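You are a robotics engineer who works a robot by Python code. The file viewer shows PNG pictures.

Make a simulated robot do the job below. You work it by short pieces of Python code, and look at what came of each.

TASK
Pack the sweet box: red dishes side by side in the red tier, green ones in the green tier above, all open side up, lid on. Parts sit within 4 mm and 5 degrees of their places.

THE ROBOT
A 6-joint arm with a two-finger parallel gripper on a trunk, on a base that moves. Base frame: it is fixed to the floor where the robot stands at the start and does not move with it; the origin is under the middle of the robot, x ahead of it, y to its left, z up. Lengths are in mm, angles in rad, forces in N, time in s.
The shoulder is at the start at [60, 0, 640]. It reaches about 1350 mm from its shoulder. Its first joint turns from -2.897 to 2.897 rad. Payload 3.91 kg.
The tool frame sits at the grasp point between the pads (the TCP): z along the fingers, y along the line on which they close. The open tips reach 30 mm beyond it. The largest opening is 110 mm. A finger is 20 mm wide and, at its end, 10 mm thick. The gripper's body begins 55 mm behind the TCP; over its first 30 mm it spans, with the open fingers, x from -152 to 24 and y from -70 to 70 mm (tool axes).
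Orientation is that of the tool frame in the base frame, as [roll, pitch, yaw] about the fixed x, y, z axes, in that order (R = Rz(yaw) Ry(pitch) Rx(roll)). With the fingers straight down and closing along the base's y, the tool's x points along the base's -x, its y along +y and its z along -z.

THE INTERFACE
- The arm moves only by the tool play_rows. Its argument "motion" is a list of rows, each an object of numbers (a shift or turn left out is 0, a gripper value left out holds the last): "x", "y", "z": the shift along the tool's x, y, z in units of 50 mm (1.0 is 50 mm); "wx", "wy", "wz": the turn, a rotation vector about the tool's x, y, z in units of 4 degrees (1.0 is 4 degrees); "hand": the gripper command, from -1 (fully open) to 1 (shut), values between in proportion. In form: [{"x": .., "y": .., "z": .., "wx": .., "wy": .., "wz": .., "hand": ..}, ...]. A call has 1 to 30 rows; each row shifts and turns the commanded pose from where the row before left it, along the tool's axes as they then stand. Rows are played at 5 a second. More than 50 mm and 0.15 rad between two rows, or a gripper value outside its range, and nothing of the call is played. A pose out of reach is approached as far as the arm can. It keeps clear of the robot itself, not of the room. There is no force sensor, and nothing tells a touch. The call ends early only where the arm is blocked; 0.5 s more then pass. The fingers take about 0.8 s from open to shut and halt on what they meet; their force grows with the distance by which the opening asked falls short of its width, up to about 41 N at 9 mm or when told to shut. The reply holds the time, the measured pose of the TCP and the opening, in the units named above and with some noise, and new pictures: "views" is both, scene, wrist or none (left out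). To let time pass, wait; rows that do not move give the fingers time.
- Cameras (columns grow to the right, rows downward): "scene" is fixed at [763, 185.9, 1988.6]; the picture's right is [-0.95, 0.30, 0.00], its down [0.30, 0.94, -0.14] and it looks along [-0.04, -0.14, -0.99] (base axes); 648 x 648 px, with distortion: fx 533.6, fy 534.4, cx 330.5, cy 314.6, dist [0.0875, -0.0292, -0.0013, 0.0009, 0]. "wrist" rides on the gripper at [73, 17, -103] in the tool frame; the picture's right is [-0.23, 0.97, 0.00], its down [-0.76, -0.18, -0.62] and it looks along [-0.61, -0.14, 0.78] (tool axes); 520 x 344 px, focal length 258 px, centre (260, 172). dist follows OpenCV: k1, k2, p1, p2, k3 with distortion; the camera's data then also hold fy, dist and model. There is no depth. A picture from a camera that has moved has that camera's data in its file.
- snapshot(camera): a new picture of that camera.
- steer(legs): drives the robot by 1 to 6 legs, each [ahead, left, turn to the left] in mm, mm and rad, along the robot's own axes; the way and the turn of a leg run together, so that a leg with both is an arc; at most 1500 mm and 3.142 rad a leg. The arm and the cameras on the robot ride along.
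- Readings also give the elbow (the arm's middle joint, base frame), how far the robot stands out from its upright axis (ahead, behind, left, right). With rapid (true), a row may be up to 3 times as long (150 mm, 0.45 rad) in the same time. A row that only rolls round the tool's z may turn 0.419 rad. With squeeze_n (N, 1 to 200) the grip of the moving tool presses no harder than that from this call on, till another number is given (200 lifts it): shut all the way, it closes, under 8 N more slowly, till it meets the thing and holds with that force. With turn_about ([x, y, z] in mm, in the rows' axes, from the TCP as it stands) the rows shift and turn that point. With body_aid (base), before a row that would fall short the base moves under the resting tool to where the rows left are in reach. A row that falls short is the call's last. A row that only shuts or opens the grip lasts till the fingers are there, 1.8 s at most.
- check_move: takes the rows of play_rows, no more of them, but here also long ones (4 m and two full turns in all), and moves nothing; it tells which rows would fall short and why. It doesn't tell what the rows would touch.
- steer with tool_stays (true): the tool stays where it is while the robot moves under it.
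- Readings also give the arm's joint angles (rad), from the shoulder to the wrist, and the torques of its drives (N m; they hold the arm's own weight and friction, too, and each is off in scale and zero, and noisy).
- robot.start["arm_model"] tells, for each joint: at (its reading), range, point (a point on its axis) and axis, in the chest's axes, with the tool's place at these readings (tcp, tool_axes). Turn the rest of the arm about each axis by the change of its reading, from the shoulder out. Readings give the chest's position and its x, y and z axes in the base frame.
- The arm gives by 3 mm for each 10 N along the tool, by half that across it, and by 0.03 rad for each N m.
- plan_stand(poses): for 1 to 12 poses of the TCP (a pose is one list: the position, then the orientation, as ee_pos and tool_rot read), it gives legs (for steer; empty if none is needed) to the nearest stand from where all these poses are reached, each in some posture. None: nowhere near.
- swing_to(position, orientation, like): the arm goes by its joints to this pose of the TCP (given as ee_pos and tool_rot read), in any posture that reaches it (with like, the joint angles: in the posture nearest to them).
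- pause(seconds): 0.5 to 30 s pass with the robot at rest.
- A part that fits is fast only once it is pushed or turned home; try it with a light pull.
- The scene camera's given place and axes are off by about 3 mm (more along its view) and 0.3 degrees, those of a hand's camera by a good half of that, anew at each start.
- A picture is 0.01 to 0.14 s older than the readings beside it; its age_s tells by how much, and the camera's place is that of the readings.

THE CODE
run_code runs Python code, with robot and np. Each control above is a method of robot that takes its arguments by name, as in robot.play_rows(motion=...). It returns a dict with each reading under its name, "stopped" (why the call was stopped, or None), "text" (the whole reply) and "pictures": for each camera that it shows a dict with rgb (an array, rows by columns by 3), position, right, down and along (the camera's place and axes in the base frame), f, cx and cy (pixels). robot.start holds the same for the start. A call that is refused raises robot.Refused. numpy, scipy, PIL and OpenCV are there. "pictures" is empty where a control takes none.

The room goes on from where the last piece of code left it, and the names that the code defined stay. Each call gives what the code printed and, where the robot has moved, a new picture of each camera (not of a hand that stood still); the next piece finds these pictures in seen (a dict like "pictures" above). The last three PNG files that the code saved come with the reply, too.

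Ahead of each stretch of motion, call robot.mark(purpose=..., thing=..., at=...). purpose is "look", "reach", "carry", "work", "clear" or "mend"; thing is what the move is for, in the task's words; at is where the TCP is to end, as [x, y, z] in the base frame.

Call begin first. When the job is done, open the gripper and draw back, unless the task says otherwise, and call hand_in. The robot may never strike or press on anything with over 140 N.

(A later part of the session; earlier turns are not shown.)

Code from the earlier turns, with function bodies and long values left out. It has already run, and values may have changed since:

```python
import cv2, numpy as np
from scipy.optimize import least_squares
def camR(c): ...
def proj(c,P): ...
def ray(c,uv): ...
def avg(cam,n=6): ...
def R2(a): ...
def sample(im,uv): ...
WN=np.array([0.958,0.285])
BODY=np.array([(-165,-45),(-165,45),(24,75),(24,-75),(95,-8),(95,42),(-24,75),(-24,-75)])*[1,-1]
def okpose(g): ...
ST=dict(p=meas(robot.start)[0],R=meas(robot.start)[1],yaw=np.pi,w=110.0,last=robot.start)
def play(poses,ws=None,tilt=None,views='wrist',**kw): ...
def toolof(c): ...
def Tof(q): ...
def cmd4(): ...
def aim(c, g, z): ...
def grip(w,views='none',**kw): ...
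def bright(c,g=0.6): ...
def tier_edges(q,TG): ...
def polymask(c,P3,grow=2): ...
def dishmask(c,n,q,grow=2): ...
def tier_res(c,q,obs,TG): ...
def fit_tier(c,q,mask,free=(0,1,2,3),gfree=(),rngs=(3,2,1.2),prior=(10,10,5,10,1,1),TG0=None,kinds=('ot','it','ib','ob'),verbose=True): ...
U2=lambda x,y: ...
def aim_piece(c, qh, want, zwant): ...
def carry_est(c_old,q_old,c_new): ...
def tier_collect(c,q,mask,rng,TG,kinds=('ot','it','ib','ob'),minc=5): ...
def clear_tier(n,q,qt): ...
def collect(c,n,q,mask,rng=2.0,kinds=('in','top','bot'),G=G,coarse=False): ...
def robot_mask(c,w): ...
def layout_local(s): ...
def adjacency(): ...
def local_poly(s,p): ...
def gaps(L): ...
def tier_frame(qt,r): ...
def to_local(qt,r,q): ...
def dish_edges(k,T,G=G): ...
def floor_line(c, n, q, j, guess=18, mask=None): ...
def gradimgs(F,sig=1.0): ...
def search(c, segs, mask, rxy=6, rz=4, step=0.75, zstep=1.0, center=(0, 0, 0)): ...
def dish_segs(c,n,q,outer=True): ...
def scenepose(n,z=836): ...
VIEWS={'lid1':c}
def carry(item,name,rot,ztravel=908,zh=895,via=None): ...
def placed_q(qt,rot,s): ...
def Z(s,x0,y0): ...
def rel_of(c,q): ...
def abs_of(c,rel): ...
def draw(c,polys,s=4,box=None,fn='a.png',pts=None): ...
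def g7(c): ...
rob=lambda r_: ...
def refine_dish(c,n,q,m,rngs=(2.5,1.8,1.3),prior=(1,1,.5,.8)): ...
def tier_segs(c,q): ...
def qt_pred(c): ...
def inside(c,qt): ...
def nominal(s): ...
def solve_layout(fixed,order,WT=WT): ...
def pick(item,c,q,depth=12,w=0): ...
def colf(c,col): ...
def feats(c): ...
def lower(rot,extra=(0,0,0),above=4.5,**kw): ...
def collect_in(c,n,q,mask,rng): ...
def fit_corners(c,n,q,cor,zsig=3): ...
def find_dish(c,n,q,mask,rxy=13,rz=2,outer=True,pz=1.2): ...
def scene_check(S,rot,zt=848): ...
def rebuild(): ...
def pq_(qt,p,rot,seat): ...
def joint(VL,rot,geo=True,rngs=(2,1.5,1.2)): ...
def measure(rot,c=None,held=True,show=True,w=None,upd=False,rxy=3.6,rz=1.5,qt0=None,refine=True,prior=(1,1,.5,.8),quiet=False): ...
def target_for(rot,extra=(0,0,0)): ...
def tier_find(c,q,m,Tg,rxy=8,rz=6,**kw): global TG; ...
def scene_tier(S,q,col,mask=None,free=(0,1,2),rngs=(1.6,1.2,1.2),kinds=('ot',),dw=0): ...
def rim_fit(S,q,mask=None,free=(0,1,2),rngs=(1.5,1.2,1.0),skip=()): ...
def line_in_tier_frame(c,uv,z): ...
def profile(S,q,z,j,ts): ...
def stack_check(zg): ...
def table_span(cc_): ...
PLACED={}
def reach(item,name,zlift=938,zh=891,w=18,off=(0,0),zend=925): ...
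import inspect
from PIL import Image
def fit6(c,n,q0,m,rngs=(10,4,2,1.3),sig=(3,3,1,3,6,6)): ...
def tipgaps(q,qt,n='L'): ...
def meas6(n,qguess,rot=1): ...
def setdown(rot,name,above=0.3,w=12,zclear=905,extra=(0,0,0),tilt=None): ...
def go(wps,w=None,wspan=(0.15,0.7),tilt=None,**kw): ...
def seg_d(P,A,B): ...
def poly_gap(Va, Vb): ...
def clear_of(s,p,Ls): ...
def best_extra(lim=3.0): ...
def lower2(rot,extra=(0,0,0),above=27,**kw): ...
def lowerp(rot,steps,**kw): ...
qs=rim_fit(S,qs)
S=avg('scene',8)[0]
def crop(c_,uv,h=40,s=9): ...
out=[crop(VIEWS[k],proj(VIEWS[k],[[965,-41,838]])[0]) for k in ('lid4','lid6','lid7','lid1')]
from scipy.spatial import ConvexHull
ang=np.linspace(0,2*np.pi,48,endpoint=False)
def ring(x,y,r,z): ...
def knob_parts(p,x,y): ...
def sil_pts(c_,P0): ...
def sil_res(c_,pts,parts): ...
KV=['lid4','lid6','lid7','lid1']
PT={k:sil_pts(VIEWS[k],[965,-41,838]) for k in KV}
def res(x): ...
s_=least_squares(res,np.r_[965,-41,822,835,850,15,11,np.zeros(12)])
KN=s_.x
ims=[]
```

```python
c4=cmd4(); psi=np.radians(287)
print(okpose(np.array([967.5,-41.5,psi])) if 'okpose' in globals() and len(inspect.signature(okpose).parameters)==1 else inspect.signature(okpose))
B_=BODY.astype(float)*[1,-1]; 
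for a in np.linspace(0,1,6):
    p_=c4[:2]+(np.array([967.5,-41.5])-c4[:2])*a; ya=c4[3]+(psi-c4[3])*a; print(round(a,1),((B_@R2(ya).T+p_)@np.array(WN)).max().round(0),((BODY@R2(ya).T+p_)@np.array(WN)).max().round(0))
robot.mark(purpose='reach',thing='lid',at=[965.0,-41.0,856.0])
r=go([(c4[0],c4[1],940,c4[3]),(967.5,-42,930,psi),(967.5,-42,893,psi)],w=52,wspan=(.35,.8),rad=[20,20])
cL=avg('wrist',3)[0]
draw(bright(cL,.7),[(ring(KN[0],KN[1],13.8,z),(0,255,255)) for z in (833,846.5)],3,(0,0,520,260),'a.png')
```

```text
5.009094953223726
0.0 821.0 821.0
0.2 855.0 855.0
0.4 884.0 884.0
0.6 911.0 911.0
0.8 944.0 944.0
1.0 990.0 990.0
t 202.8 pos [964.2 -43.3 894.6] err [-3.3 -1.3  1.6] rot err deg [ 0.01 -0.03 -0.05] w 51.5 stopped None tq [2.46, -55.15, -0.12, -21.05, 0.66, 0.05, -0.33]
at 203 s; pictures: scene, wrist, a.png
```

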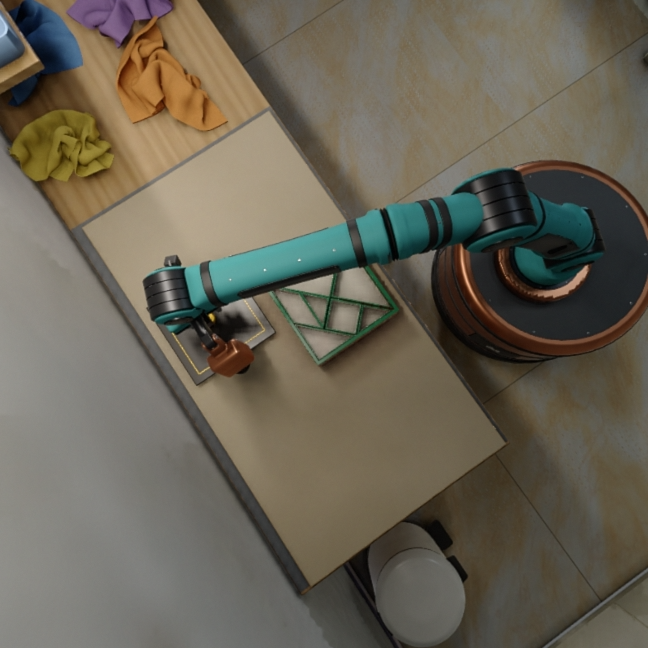

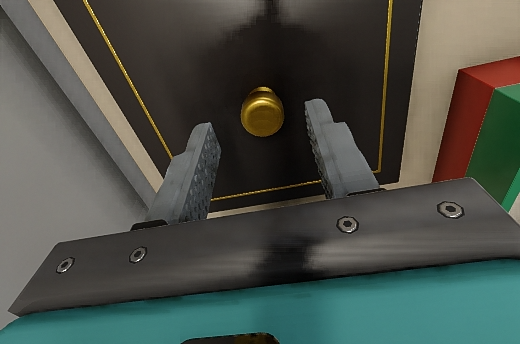

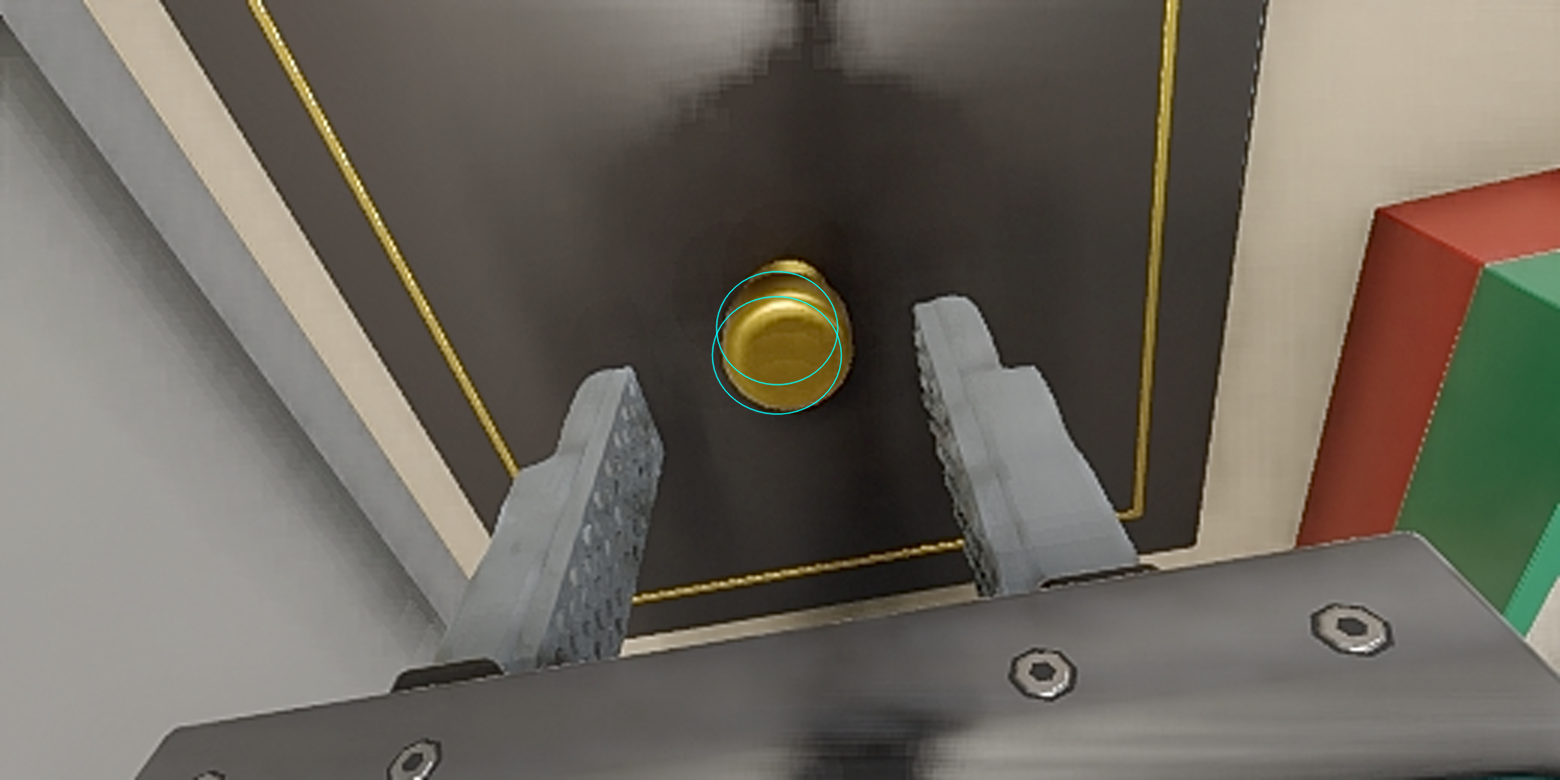

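```python
def sqv(q,w,dz=0):
    h=w/2; return Tof(q)(np.array([[-h,-h,dz],[h,-h,dz],[h,h,dz],[-h,h,dz]]))
def ridge(c_,A_,B_,rng,mask=None,minc=14,half=2.5):
    im=c_['rgb'].astype(np.float32); g=(im[...,0]+im[...,1])/2-im[...,2]
    t=np.linspace(.04,.96,160)[:,None]; P=A_+(B_-A_)*t; P=P[(P-c_['position'])@camR(c_)[2]>30]
    if len(P)<5: return np.zeros((0,2))
    uv=proj(c_,P); d=np.gradient(uv,axis=0); d/=np.linalg.norm(d,axis=1)[:,None]; nr=np.c_[-d[:,1],d[:,0]]; Hh,W=g.shape; out=[]; last=None
    s=np.arange(-rng-half,rng+half+.01,.25)
    for u_,n_ in zip(uv,nr):
        if last is not None and np.linalg.norm(u_-last)<1.2: continue
        pp=u_+s[:,None]*n_
        if pp[:,0].min()<1 or pp[:,1].min()<1 or pp[:,0].max()>W-2 or pp[:,1].max()>Hh-2: continue
        if mask is not None and not mask[pp[:,1].round().astype(int),pp[:,0].round().astype(int)].all(): continue
        v_=sample(g[...,None],pp)[:,0]; k=v_.argmax(); b=np.percentile(v_,15)
        if v_[k]-b<minc or abs(s[k])>rng+1: continue
        w_=np.clip(v_-b-.3*(v_[k]-b),0,None)*(np.abs(s-s[k])<half+1); out.append(u_+n_*(w_@s)/w_.sum()); last=u_
    return np.array(out).reshape(-1,2)
def lres(c_,uv,A_,B_):
    cp=c_['position']; Rc=camR(c_); r_=ray(c_,uv); n_=np.cross(A_-cp,B_-cp); nc=Rc@n_; return (r_@n_)/(r_@Rc[2])/np.hypot(nc[0],nc[1])*c_['f']
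def gold_obs(c_,q,g,rng,mask,**kw):
    V=sqv(q,g); o={j:ridge(c_,V[j],V[(j+1)%4],rng,mask,**kw) for j in range(4)}; return {j:v_ for j,v_ in o.items() if len(v_)>5}
def gold_res(c_,q,g,ob):
    V=sqv(q,g); return np.concatenate([lres(c_,uv,V[j],V[(j+1)%4]) for j,uv in ob.items()])
VIEWS['lid8']=cL
LV={'lid1':18,'lid3':20,'lid4':2,'lid5':2,'lid6':2,'lid7':2,'lid8':52}
x=np.r_[965,-41.5,np.radians(16.8),819.5,166.,np.zeros(4*len(LV))]
ql=lambda x,i:np.r_[x[:4]+x[5+4*i:9+4*i]*[1,1,.003,1],0,0]
for rg in (7,3,2):
    OB={k:gold_obs(VIEWS[k],ql(x,i),x[4],rg,robot_mask(VIEWS[k],w)) for i,(k,w) in enumerate(LV.items())}
    x=least_squares(lambda x:np.r_[np.concatenate([rob(gold_res(VIEWS[k],ql(x,i),x[4],OB[k]))*.4 for i,k in enumerate(LV) if OB[k]]),x[5:]*.7],x).x
print(x[:5],np.degrees(x[2])); XL=x
for i,k in enumerate(LV): print(k,x[5+4*i:9+4*i].round(1),{j:(len(v_),round(float(np.median(gold_res(VIEWS[k],ql(x,i),x[4],{j:v_}))),1)) for j,v_ in OB[k].items()})
GL=x[4]
i=2; k='lid4'; draw(bright(VIEWS[k],.6),[(sqv(ql(x,i),GL),(0,255,255)),(sqv(ql(x,i),205.7),(0,255,0)),(sqv(ql(x,i),205.7,-5),(255,0,255))],12,(355,30,455,100),'a.png')
i=6; k='lid8'; draw(bright(VIEWS[k],.6),[(sqv(ql(x,i),GL),(0,255,255)),(sqv(ql(x,i),205.7),(0,255,0))],3,(0,0,520,260),'b.png')
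i=1; k='lid3'; draw(bright(VIEWS[k],.6),[(sqv(ql(x,i),GL),(0,255,255)),(sqv(ql(x,i),205.7),(0,255,0)),(sqv(ql(x,i),205.7,-5),(255,0,255))],12,(345,30,445,100),'c.png')
```

```text
[963.32 -40.63   0.29 821.61 168.98] 16.880871822222296
lid1 [-0.1  0.4 -0.4 -0.2] {0: (10, 0.0), 2: (135, 0.0)}
lid3 [-2.   0.1  0.2  0.8] {0: (58, 0.0), 2: (17, 0.2), 3: (77, 0.1)}
lid4 [ 0.9  2.1 -0.2 -0.1] {0: (11, 0.0), 2: (83, 0.1), 3: (61, -0.1)}
lid5 [ 1.3  1.1 -0.2  0.4] {2: (64, 0.0), 3: (49, -0.1)}
lid6 [ 0.2 -0.7  0.2 -0.6] {1: (37, -0.3), 2: (42, -0.1), 3: (25, -0.2)}
lid7 [ 0.1 -1.2  0.1 -0.5] {1: (23, -1.2), 2: (20, -0.3)}
lid8 [-0.4 -1.8  0.2  0.2] {1: (97, -0.0), 2: (48, -0.2), 3: (89, 0.0)}
at 203 s; pictures: a.png, b.png, c.png
```

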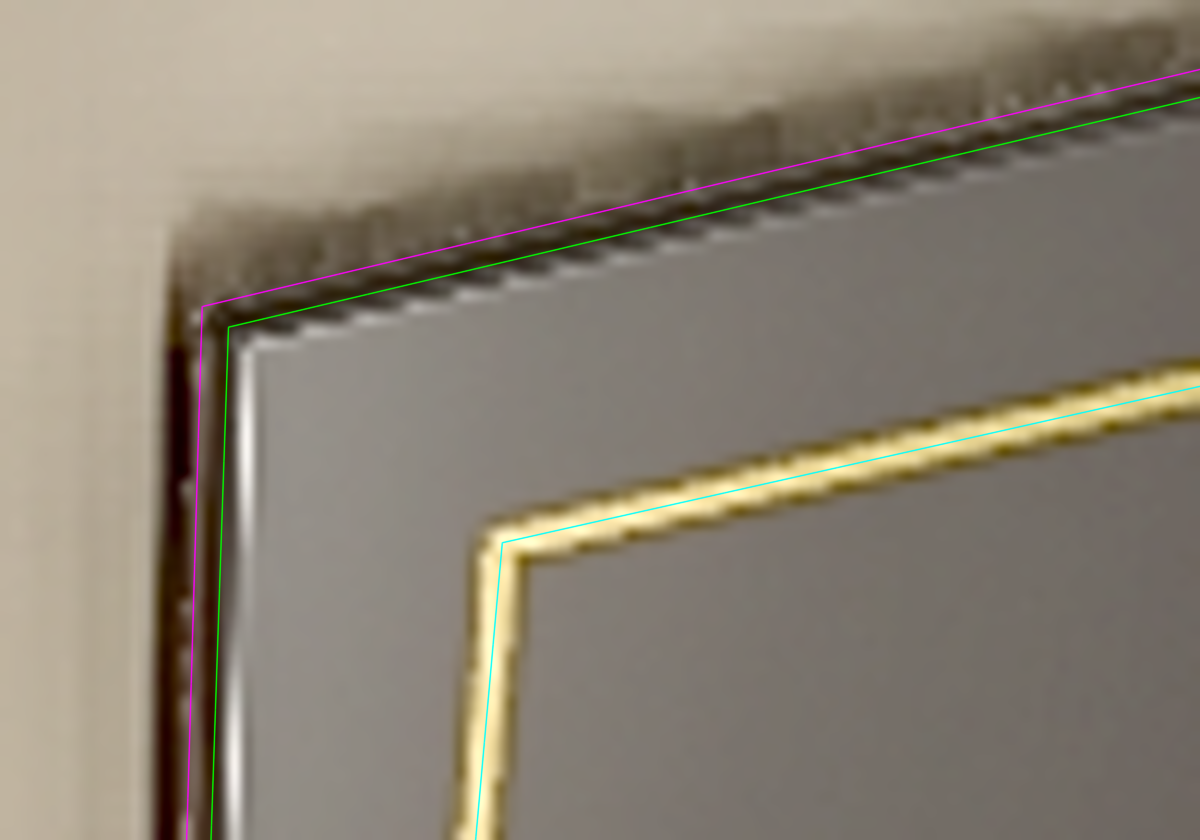

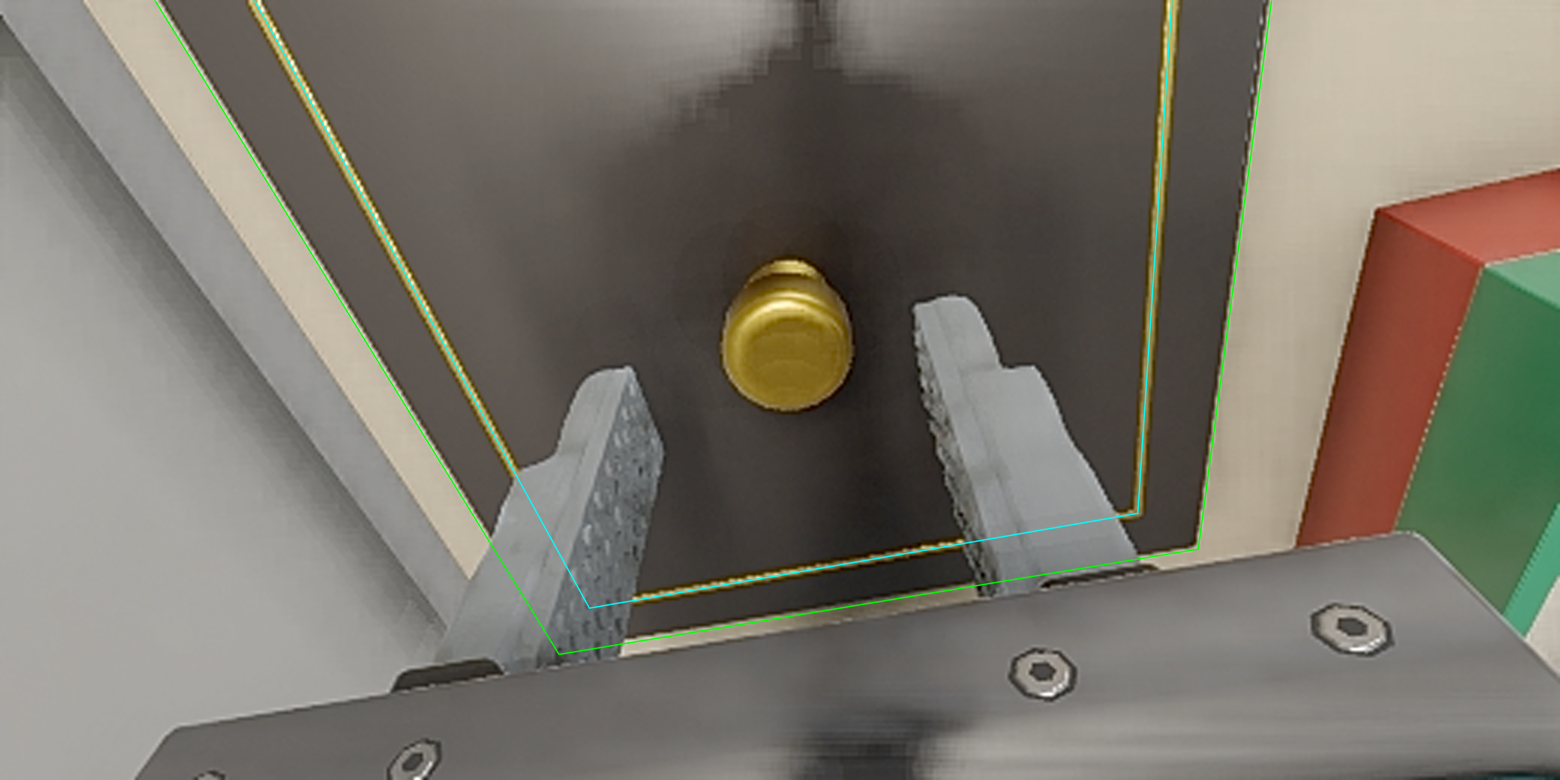

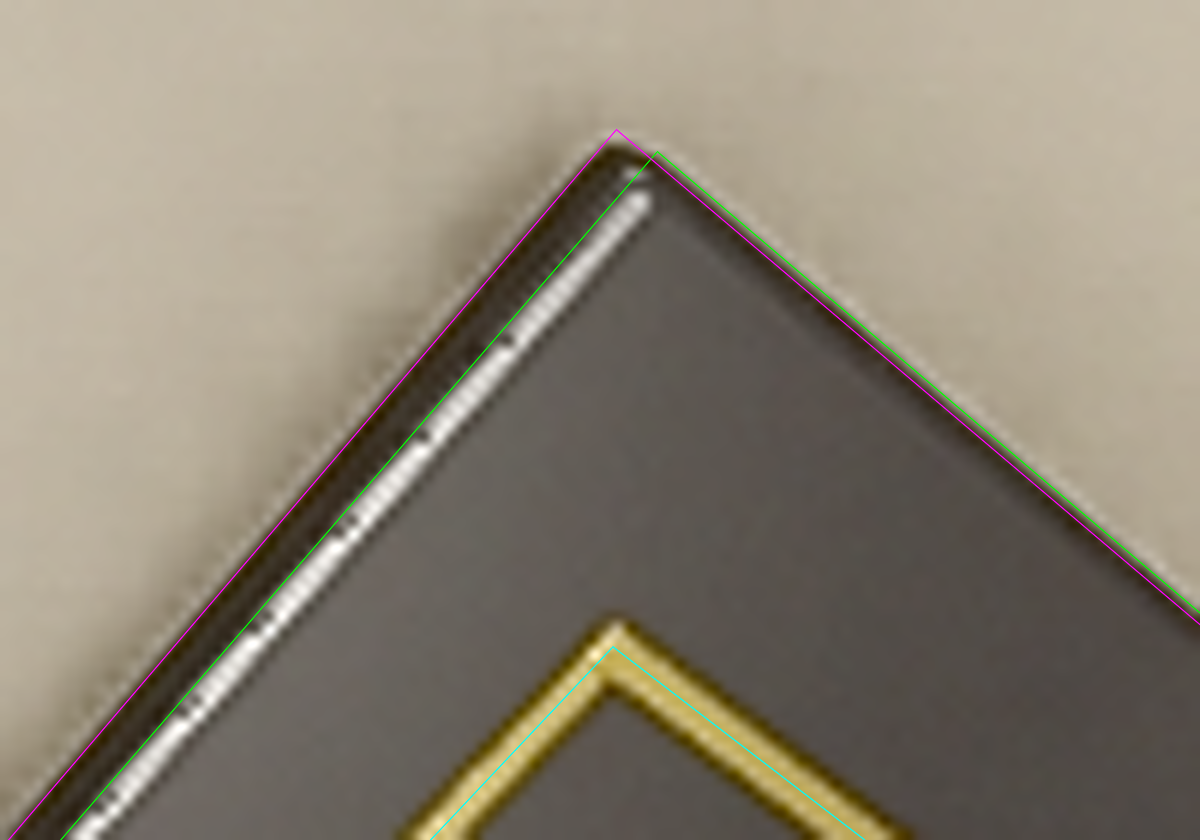

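```python
def fit_gold(c_,q,mask,free=(0,1,2),rngs=(2.5,1.5,1.2),g=None,gfree=False,**kw):
    q=np.r_[q,np.zeros(6-len(q))].astype(float); free=list(free); sc=np.array([1,1,.01,1,.01,.01])[free]; g=g or GL; nf=len(free)
    for rg in rngs:
        ob=gold_obs(c_,q,g,rg,mask,**kw)
        def res(d):
            qq=q.copy(); qq[free]+=d[:nf]*sc; return np.r_[rob(gold_res(c_,qq,g+(d[nf] if gfree else 0),ob)),d*.02]
        d=least_squares(res,np.zeros(nf+gfree)).x; q[free]+=d[:nf]*sc; g+=d[nf] if gfree else 0
    print('lid',q[:2].round(2),'yaw %.2f z %.1f g %.2f'%(np.degrees(q[2]),q[3],g),np.degrees(q[4:]).round(2),{j:(len(v_),round(float(np.median(gold_res(c_,q,g,{j:v_}))),2)) for j,v_ in ob.items()}); return q,g
qlS,GS=fit_gold(S,[968.75,-44.1,np.radians(16.45),821.5],None,gfree=True,half=1.5,minc=10)
S_lid=S
qL,_=fit_gold(cL,ql(XL,6),robot_mask(cL,52),free=(0,1,2,3))
tg=aim(cL,np.r_[qL[:2],qL[2]+1.5*np.pi],qL[3]+34.5); print((tg-cmd4())*[1,1,1,57.3])
r=go([(tg[0],tg[1],tg[2]+22,tg[3]),tg],rad=8,vmax=25,acc=12)
cp=avg('wrist',2)[0]; qL2,_=fit_gold(cp,qL,robot_mask(cp,52),free=(0,1,2,3),rngs=(5,2,1.5),half=3.5); rel=rel_of(cp,qL2); print('rel',rel,np.degrees(rel[2]))
if np.abs(rel[:2]).max()<3 and abs(rel[3]+34.5)<3:
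    r=grip(0,views='wrist'); cg=avg('wrist',3)[0]; qL3,_=fit_gold(cg,qL2,robot_mask(cg,r['width']),free=(0,1,2,3),rngs=(4,2,1.5),half=3.5); RELL=rel_of(cg,qL3); print('rel',RELL,np.degrees(RELL[2]))
    draw(bright(cg,.7),[(sqv(qL3,GL),(0,255,255)),(sqv(qL3,205.7),(0,255,0))],3,(0,0,520,260),'a.png')
```

```text
lid [966.76 -43.39] yaw 16.75 z 821.5 g 169.12 [0. 0.] {0: (54, -0.0), 1: (54, 0.0), 2: (54, -0.01), 3: (54, 0.01)}
lid [963.03 -42.71] yaw 16.94 z 821.8 g 168.98 [0. 0.] {1: (97, -0.03), 2: (48, 0.01), 3: (88, -0.0)}
[ -1.22   1.96 -39.06   0.05]
t 204.1 pos [963.5 -40.2 856.6] err [-2.78 -0.16  2.66] rot err deg [-0.1  -0.07 -0.1 ] w 51.5 stopped None tq [2.76, -55.3, -0.7, -20.74, 0.83, 0.04, -0.36]
lid [963.29 -42.62] yaw 17.05 z 823.1 g 168.98 [0. 0.] {1: (105, -0.06), 3: (98, -0.03)}
rel [  1.74  -1.33  -4.71 -34.98] -269.91936152046554
t 204.8 pos [963.4 -40.1 856.3] err [-2.88 -0.06  2.36] rot err deg [ 0.01 -0.03 -0.1 ] w 26.9 stopped None tq [3.04, -56.2, -0.4, -21.67, 0.66, -0.17, -0.31]
lid [964.26 -42.33] yaw 17.07 z 823.1 g 168.98 [0. 0.] {1: (121, -0.05), 3: (103, -0.04)}
rel [  1.9   -0.26  -4.71 -34.67] -269.9067481976225
at 205 s; pictures: scene, wrist, a.png
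```

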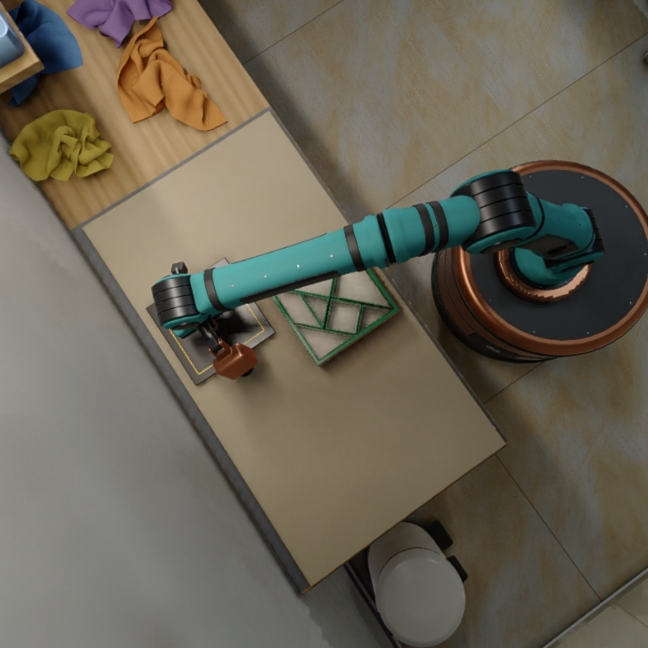

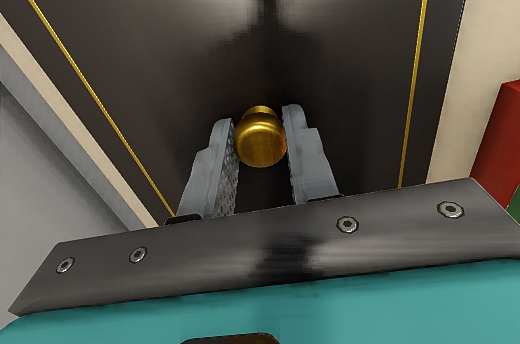

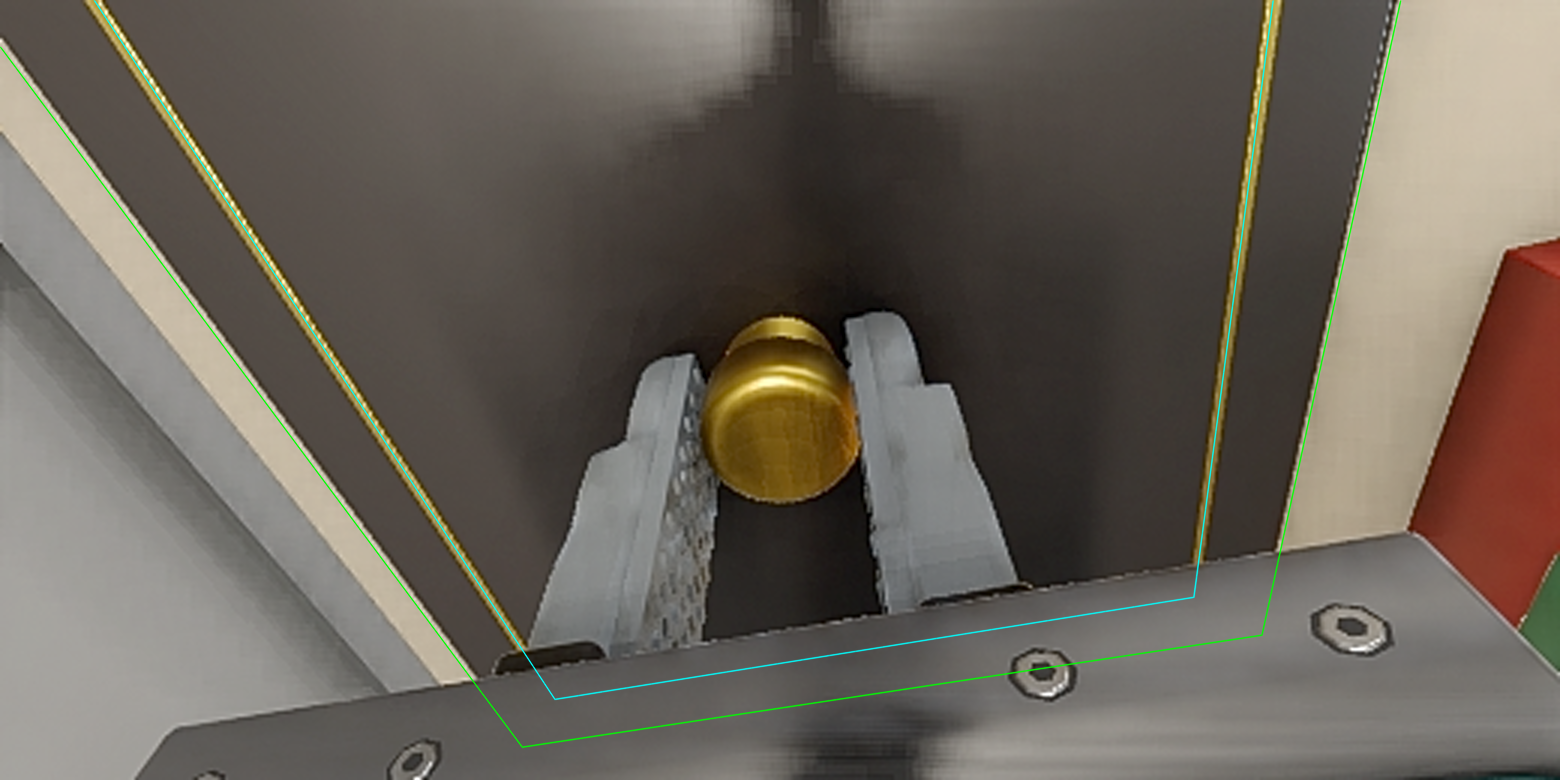

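```python
def arm_mask(S_,Sref):
    pass
Sg=avg('scene',6)[0]
def gmask(S_):
    im=S_['rgb'].astype(float); teal=(im[...,2]>im[...,0]+18)&(im[...,1]>im[...,0]+18); cop=(im[...,0]>im[...,1]*1.3+5)
    return cv2.dilate((teal|cop).astype(np.uint8),np.ones((3,3),np.uint8))==0
qg,_=fit_gold(Sg,qlS,gmask(Sg),g=GS,half=1.5,minc=14)
d=R2(np.radians(.25))@(qs[:2]-qg[:2]); c4=cmd4(); print(d,np.degrees(qs[2]-qg[2]),c4)
ZG=(856.3,c4[2])
tx,ty=c4[:2]+d; tx-=0.8; ty-=0.5; ya=c4[3]+(qs[2]-qg[2])*.5
robot.mark(purpose='carry',thing='lid',at=[float(tx),float(ty),923.0])
r=go([(c4[0],c4[1],950,c4[3]),(tx,ty,950,ya),(tx,ty,934,ya)],rad=[20,8],vmax=42,acc=13)
def lid_check(zguess=None,show=True):
    c_=avg('wrist',3)[0]; S_=avg('scene',8)[0]; r_=ST['last']
    qw,_=fit_gold(c_,abs_of(c_,RELL),robot_mask(c_,r_['width']),free=(0,1,2,3),rngs=(4,2,1.5),half=3.5); print('rel',rel_of(c_,qw)*[1,1,57.3,1])
    z=zguess or 821.5+r_['ee_pos'][2]-ZG[0]
    q_,_=fit_gold(S_,[qs[0],qs[1],qs[2],z],gmask(S_),g=GS,half=1.5,minc=14,rngs=(3,1.5,1.2))
    print('lid minus stack (scene)',(q_[:2]-qs[:2]).round(2),'yaw %.2f'%np.degrees(q_[2]-qs[2]),'lid top over rim %.1f'%(z-882.5))
    if show: draw(bright(S_,.7),[(sqv(q_,GS),(0,255,255)),(sqv(q_,205.7),(255,0,255)),(sqv(qs,205.7),(255,255,0))],8,(255,220,410,375),'a.png')
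    return c_,S_,q_,qw
cl,Sl,qlid,qw=lid_check()
```

```text
lid [967.77 -43.09] yaw 16.79 z 821.5 g 169.12 [0. 0.] {1: (31, 0.03), 2: (24, 0.0), 3: (23, 0.03)}
[-264.57   39.73] -0.10295874769914955 [966.28 -40.04 853.94   5.01]
t 207.7 pos [698.6   0.8 937.1] err [-2.31  1.61  3.1 ] rot err deg [-0.01  0.03 -0.05] w 26.9 stopped None tq [3.08, -31.16, -0.16, -22.07, 0.73, -0.04, -0.39]
lid [699.8   -5.31] yaw 17.05 z 902.7 g 168.98 [0. 0.] {1: (121, -0.04), 3: (103, -0.05)}
rel [   1.91   -0.17 -269.92  -34.61]
lid [701.69  -2.39] yaw 16.73 z 902.3 g 169.12 [0. 0.] {0: (23, -0.05), 1: (54, -0.04), 2: (25, -0.06), 3: (19, -0.13)}
lid minus stack (scene) [-1.7  -0.19] yaw 0.05 lid top over rim 19.8
at 208 s; pictures: scene, wrist, a.png
```

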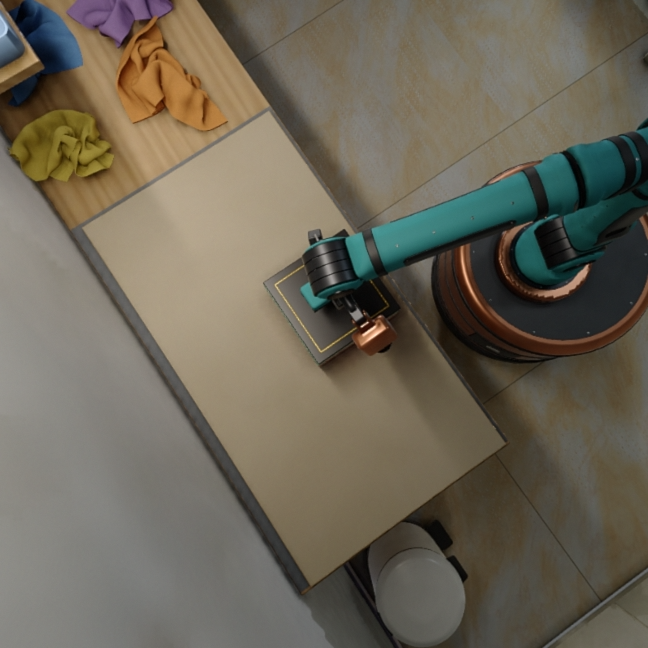

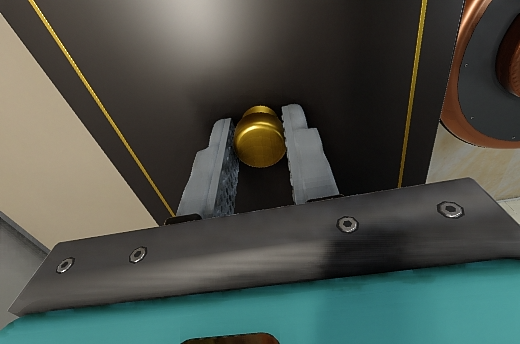

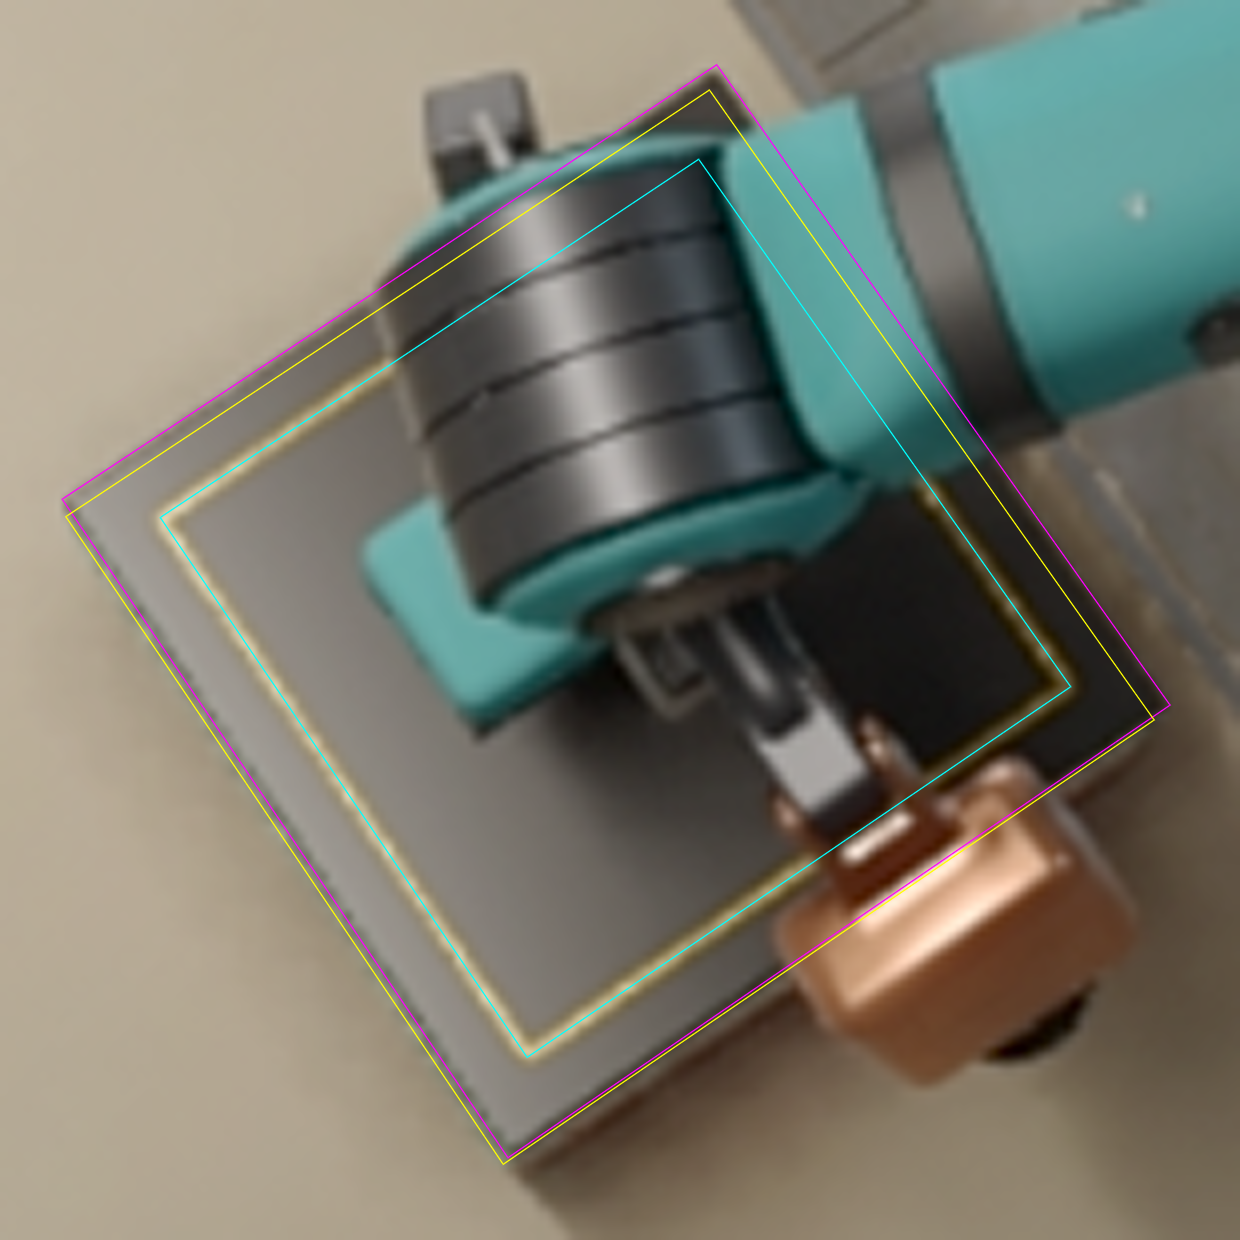

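```python
c4=cmd4(); tg=c4+[1.4,0.1,-6.5,0]
r=play(np.array([c4+(tg-c4)*[.7,.7,.25,0],c4+(tg-c4)*[1,1,.7,0],tg]))
cl,Sl,qlid,qw=lid_check()
```

```text
t 208.7 pos [699.4   0.1 929.9] err [-2.91  0.81  2.4 ] rot err deg [-0.01  0.03 -0.05] w 26.9 stopped None tq [2.22, -31.66, -0.11, -22.57, 0.71, -0.02, -0.34]
lid [701.06  -3.27] yaw 17.16 z 896.8 g 168.98 [0. 0.] {1: (121, -0.04), 3: (103, -0.06)}
rel [   1.9    -0.22 -269.91  -34.62]
lid [702.63  -2.69] yaw 16.75 z 895.1 g 169.12 [0. 0.] {0: (23, 0.01), 1: (54, -0.03), 2: (27, -0.02), 3: (20, -0.06)}
lid minus stack (scene) [-0.76 -0.49] yaw 0.06 lid top over rim 12.6
at 209 s; pictures: scene, wrist, a.png
```

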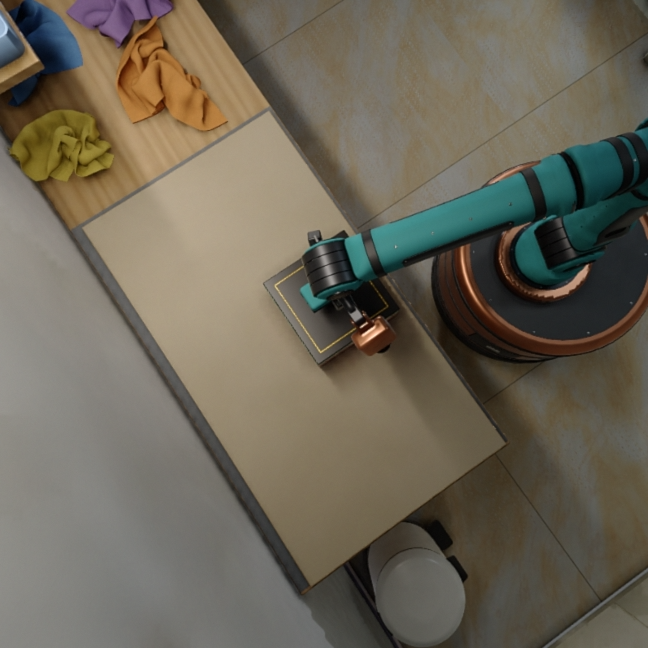

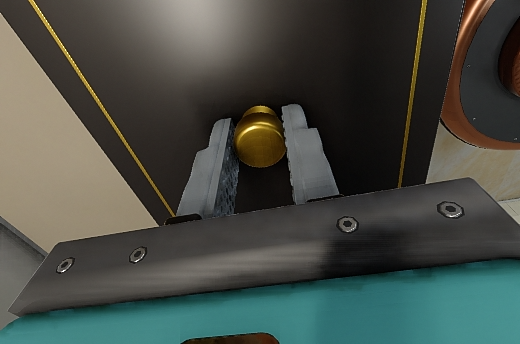

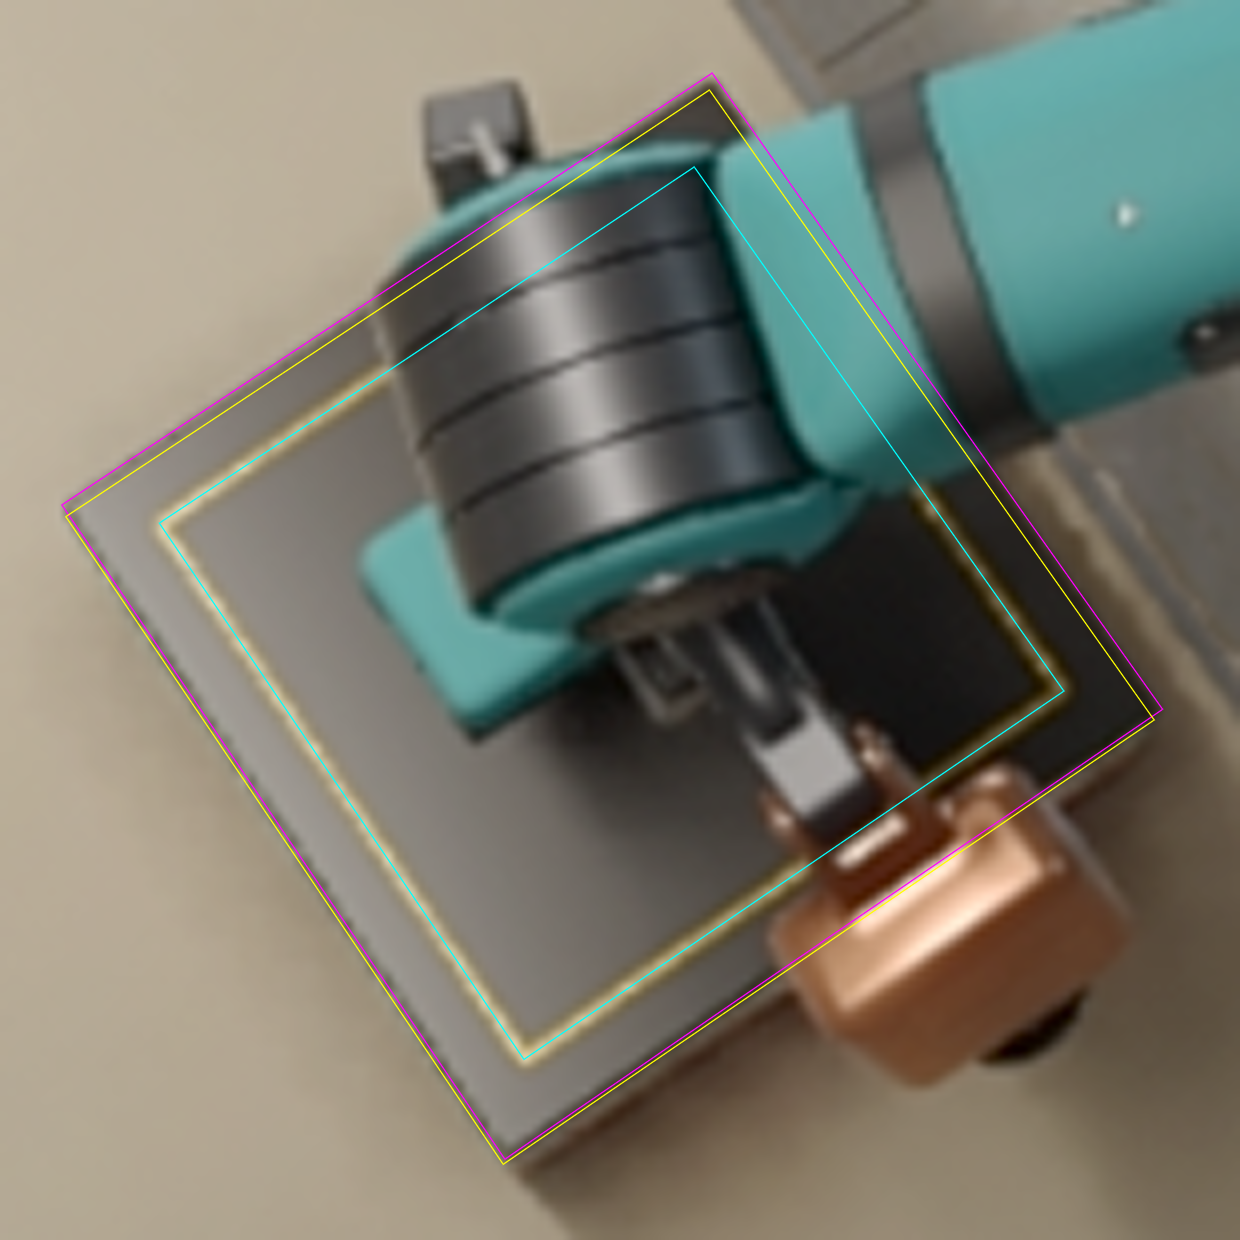

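```python
c4=cmd4(); tg=c4+[0.6,0.45,-9.0,0]
robot.mark(purpose='work',thing='lid',at=[float(tg[0]),float(tg[1]),923.0])
r=play(np.array([c4+(tg-c4)*[1,1,f_,0] for f_ in (.05,.22,.48,.74,.92,1)]))
cl,Sl,qlid,qw=lid_check()
q6_,_=fit_gold(cl,qw,robot_mask(cl,27),free=(0,1,2,3,4,5),rngs=(2,1.5),half=3.5)
print([np.round(robot.snapshot(camera='wrist')['ee_pos'],1) for _ in range(3)])
```

```text
t 209.9 pos [699.7   0.2 924.6] err [-3.21  0.46  6.1 ] rot err deg [-0.1  -0.07 -0.05] w 26.9 stopped None tq [4.1, -25.38, -0.28, -17.0, 0.66, 0.59, -0.32]
lid [700.86  -2.05] yaw 17.03 z 891.2 g 168.98 [0. 0.] {1: (121, -0.04), 3: (103, -0.03)}
rel [   1.9     0.05 -269.94  -34.57]
lid [702.6   -1.96] yaw 16.72 z 889.8 g 169.12 [0. 0.] {0: (23, -0.04), 1: (54, -0.03), 2: (26, -0.04), 3: (18, -0.11)}
lid minus stack (scene) [-0.78  0.24] yaw 0.03 lid top over rim 7.3
lid [700.85  -2.05] yaw 17.02 z 891.2 g 168.98 [-0.14 -0.04] {1: (121, -0.0), 3: (103, 0.0)}
Traceback (most recent call last):
  File "code132", line 6, in <module>
    print([np.round(robot.snapshot(camera='wrist')['ee_pos'],1) for _ in range(3)])
                    ~~~~~~~~~~~~~~~~~~~~~~~~~~~~~~^^^^^^^^^^
KeyError: 'ee_pos'
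at 210 s; pictures: scene, wrist, a.png
```

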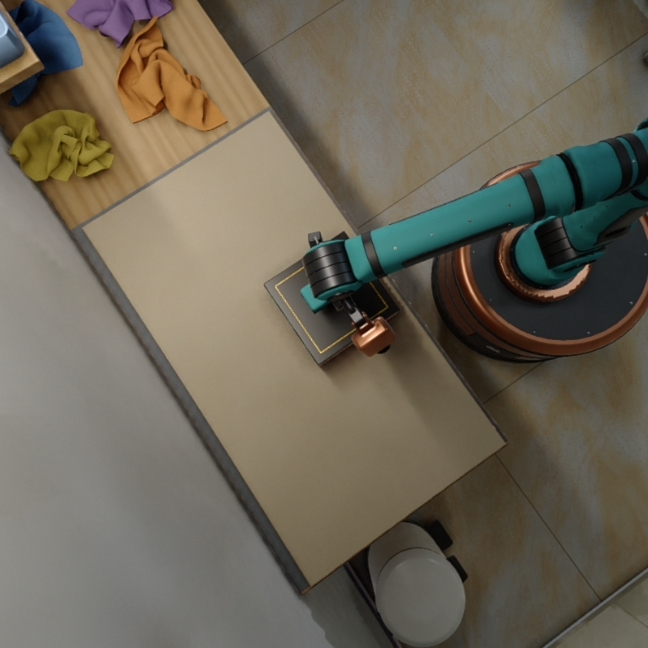

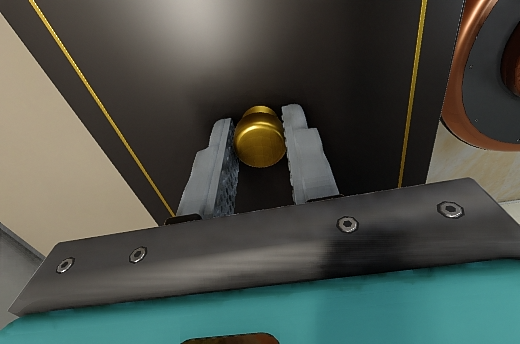

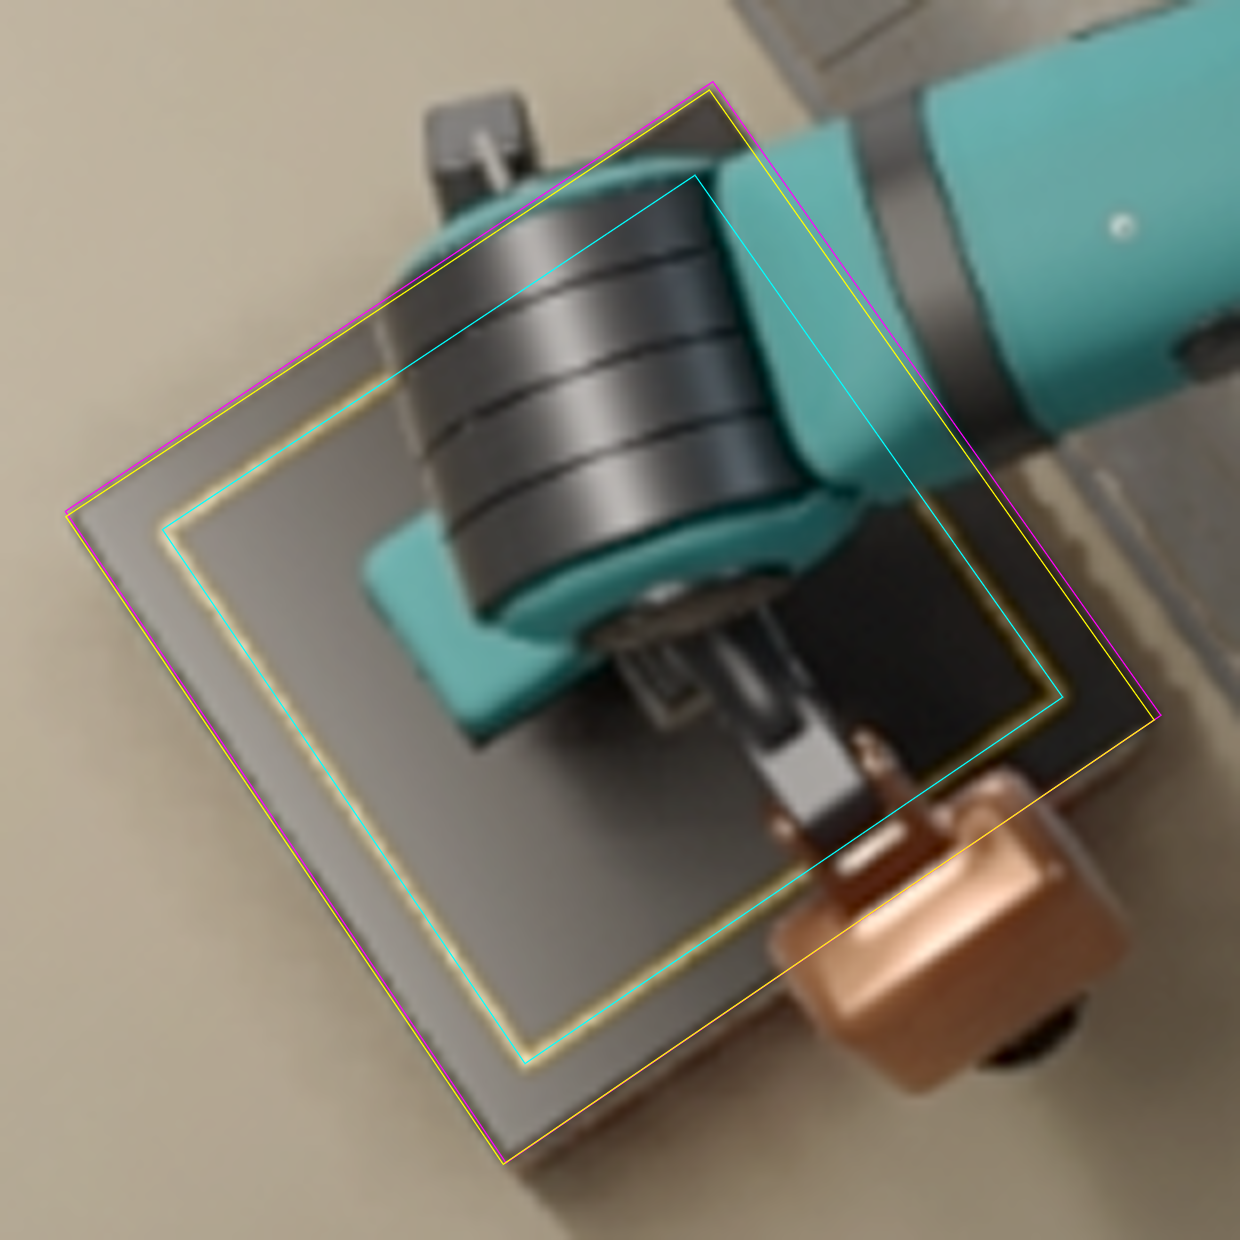

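```python
z0=toolof(cl)[0][2]; print(z0)
c4=cmd4(); r=play(np.array([c4+[0.3,0,-1.5,0],c4+[0.5,0,-3.5,0]]))
cl,Sl,qlid,qw=lid_check(show=False); print(toolof(cl)[0])
```

```text
925.7740996744876
t 210.5 pos [699.7   0.2 924.6] err [-3.71  0.46  9.6 ] rot err deg [-0.1  -0.07 -0.05] w 26.9 stopped None tq [3.6, -19.85, -0.1, -13.66, 0.77, -0.6, -0.45]
lid [700.85  -2.11] yaw 17.03 z 891.1 g 168.98 [0. 0.] {1: (121, -0.04), 3: (103, -0.03)}
rel [   1.9     0.04 -269.94  -34.58]
lid [702.62  -1.97] yaw 16.73 z 889.8 g 169.12 [0. 0.] {0: (23, -0.04), 1: (54, -0.04), 2: (27, -0.04), 3: (19, -0.12)}
lid minus stack (scene) [-0.77  0.23] yaw 0.05 lid top over rim 7.3
[700.26  -0.3  925.7 ]
at 211 s; pictures: scene, wrist
```

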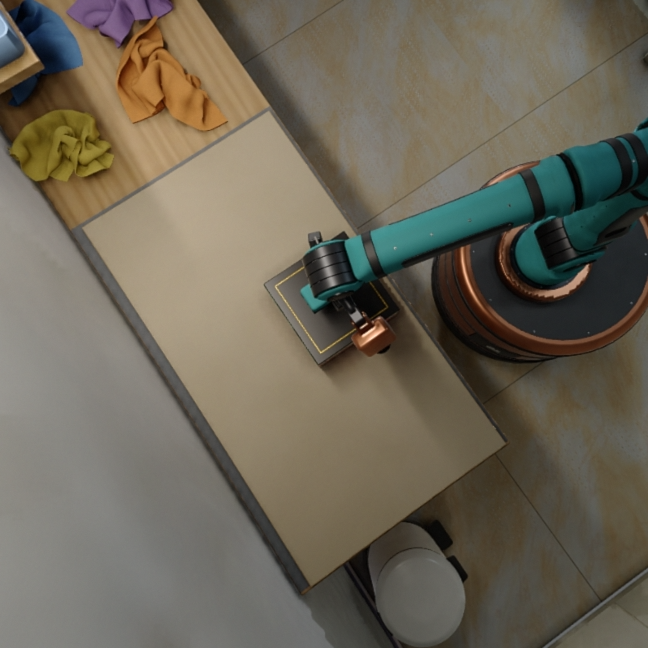

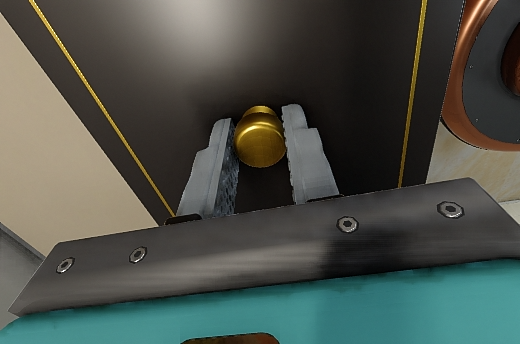

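```python
c4=cmd4(); end=(756.0,-182.0,958.0)
robot.mark(purpose='clear',thing='lid',at=list(end))
p1=c4+[-0.8,0,7.6,0]
play(np.array([c4+(p1-c4)*.55,p1]),views='none')
grip(56)
r=go([(p1[0],p1[1],968,p1[3]),(*end,p1[3])],w=70,wspan=(.2,.8),rad=[18])
cF=avg('wrist',4)[0]; SF=avg('scene',8)[0]
draw(bright(cF,.6),[],3,(0,0,520,260),'a.png')
qF,_=fit_gold(SF,[qs[0],qs[1],qs[2],888.5],gmask(SF),g=GS,half=1.5,minc=14); print((qF[:2]-qs[:2]).round(2),np.degrees(qF[2]-qs[2]))
```

```text
t 211.4 pos [700.2   0.3 924.9] err [-2.41  0.56  2.3 ] rot err deg [-0.12 -0.   -0.05] w 26.9 stopped None tq [1.79, -32.21, -0.16, -23.01, 0.74, 0.13, -0.34]
t 212.0 pos [699.9   2.8 924.4] err [-2.71  3.06  1.8 ] rot err deg [-0.12 -0.   -0.05] w 55.9 stopped None tq [2.17, -29.58, 0.09, -21.3, 0.8, 0.07, -0.38]
t 215.2 pos [ 751.3 -179.4  959.6] err [-4.7  2.6  1.6] rot err deg [ 0.14  0.14 -0.16] w 69.8 stopped None tq [2.36, -37.11, -0.5, -20.87, 0.58, -0.07, -0.3]
lid [702.93  -2.13] yaw 16.76 z 888.5 g 169.12 [0. 0.] {0: (24, 0.02), 1: (54, -0.04), 2: (54, 0.01), 3: (53, -0.04)}
[-0.45  0.07] 0.07794438841383328
at 215 s; pictures: scene, wrist, a.png
```

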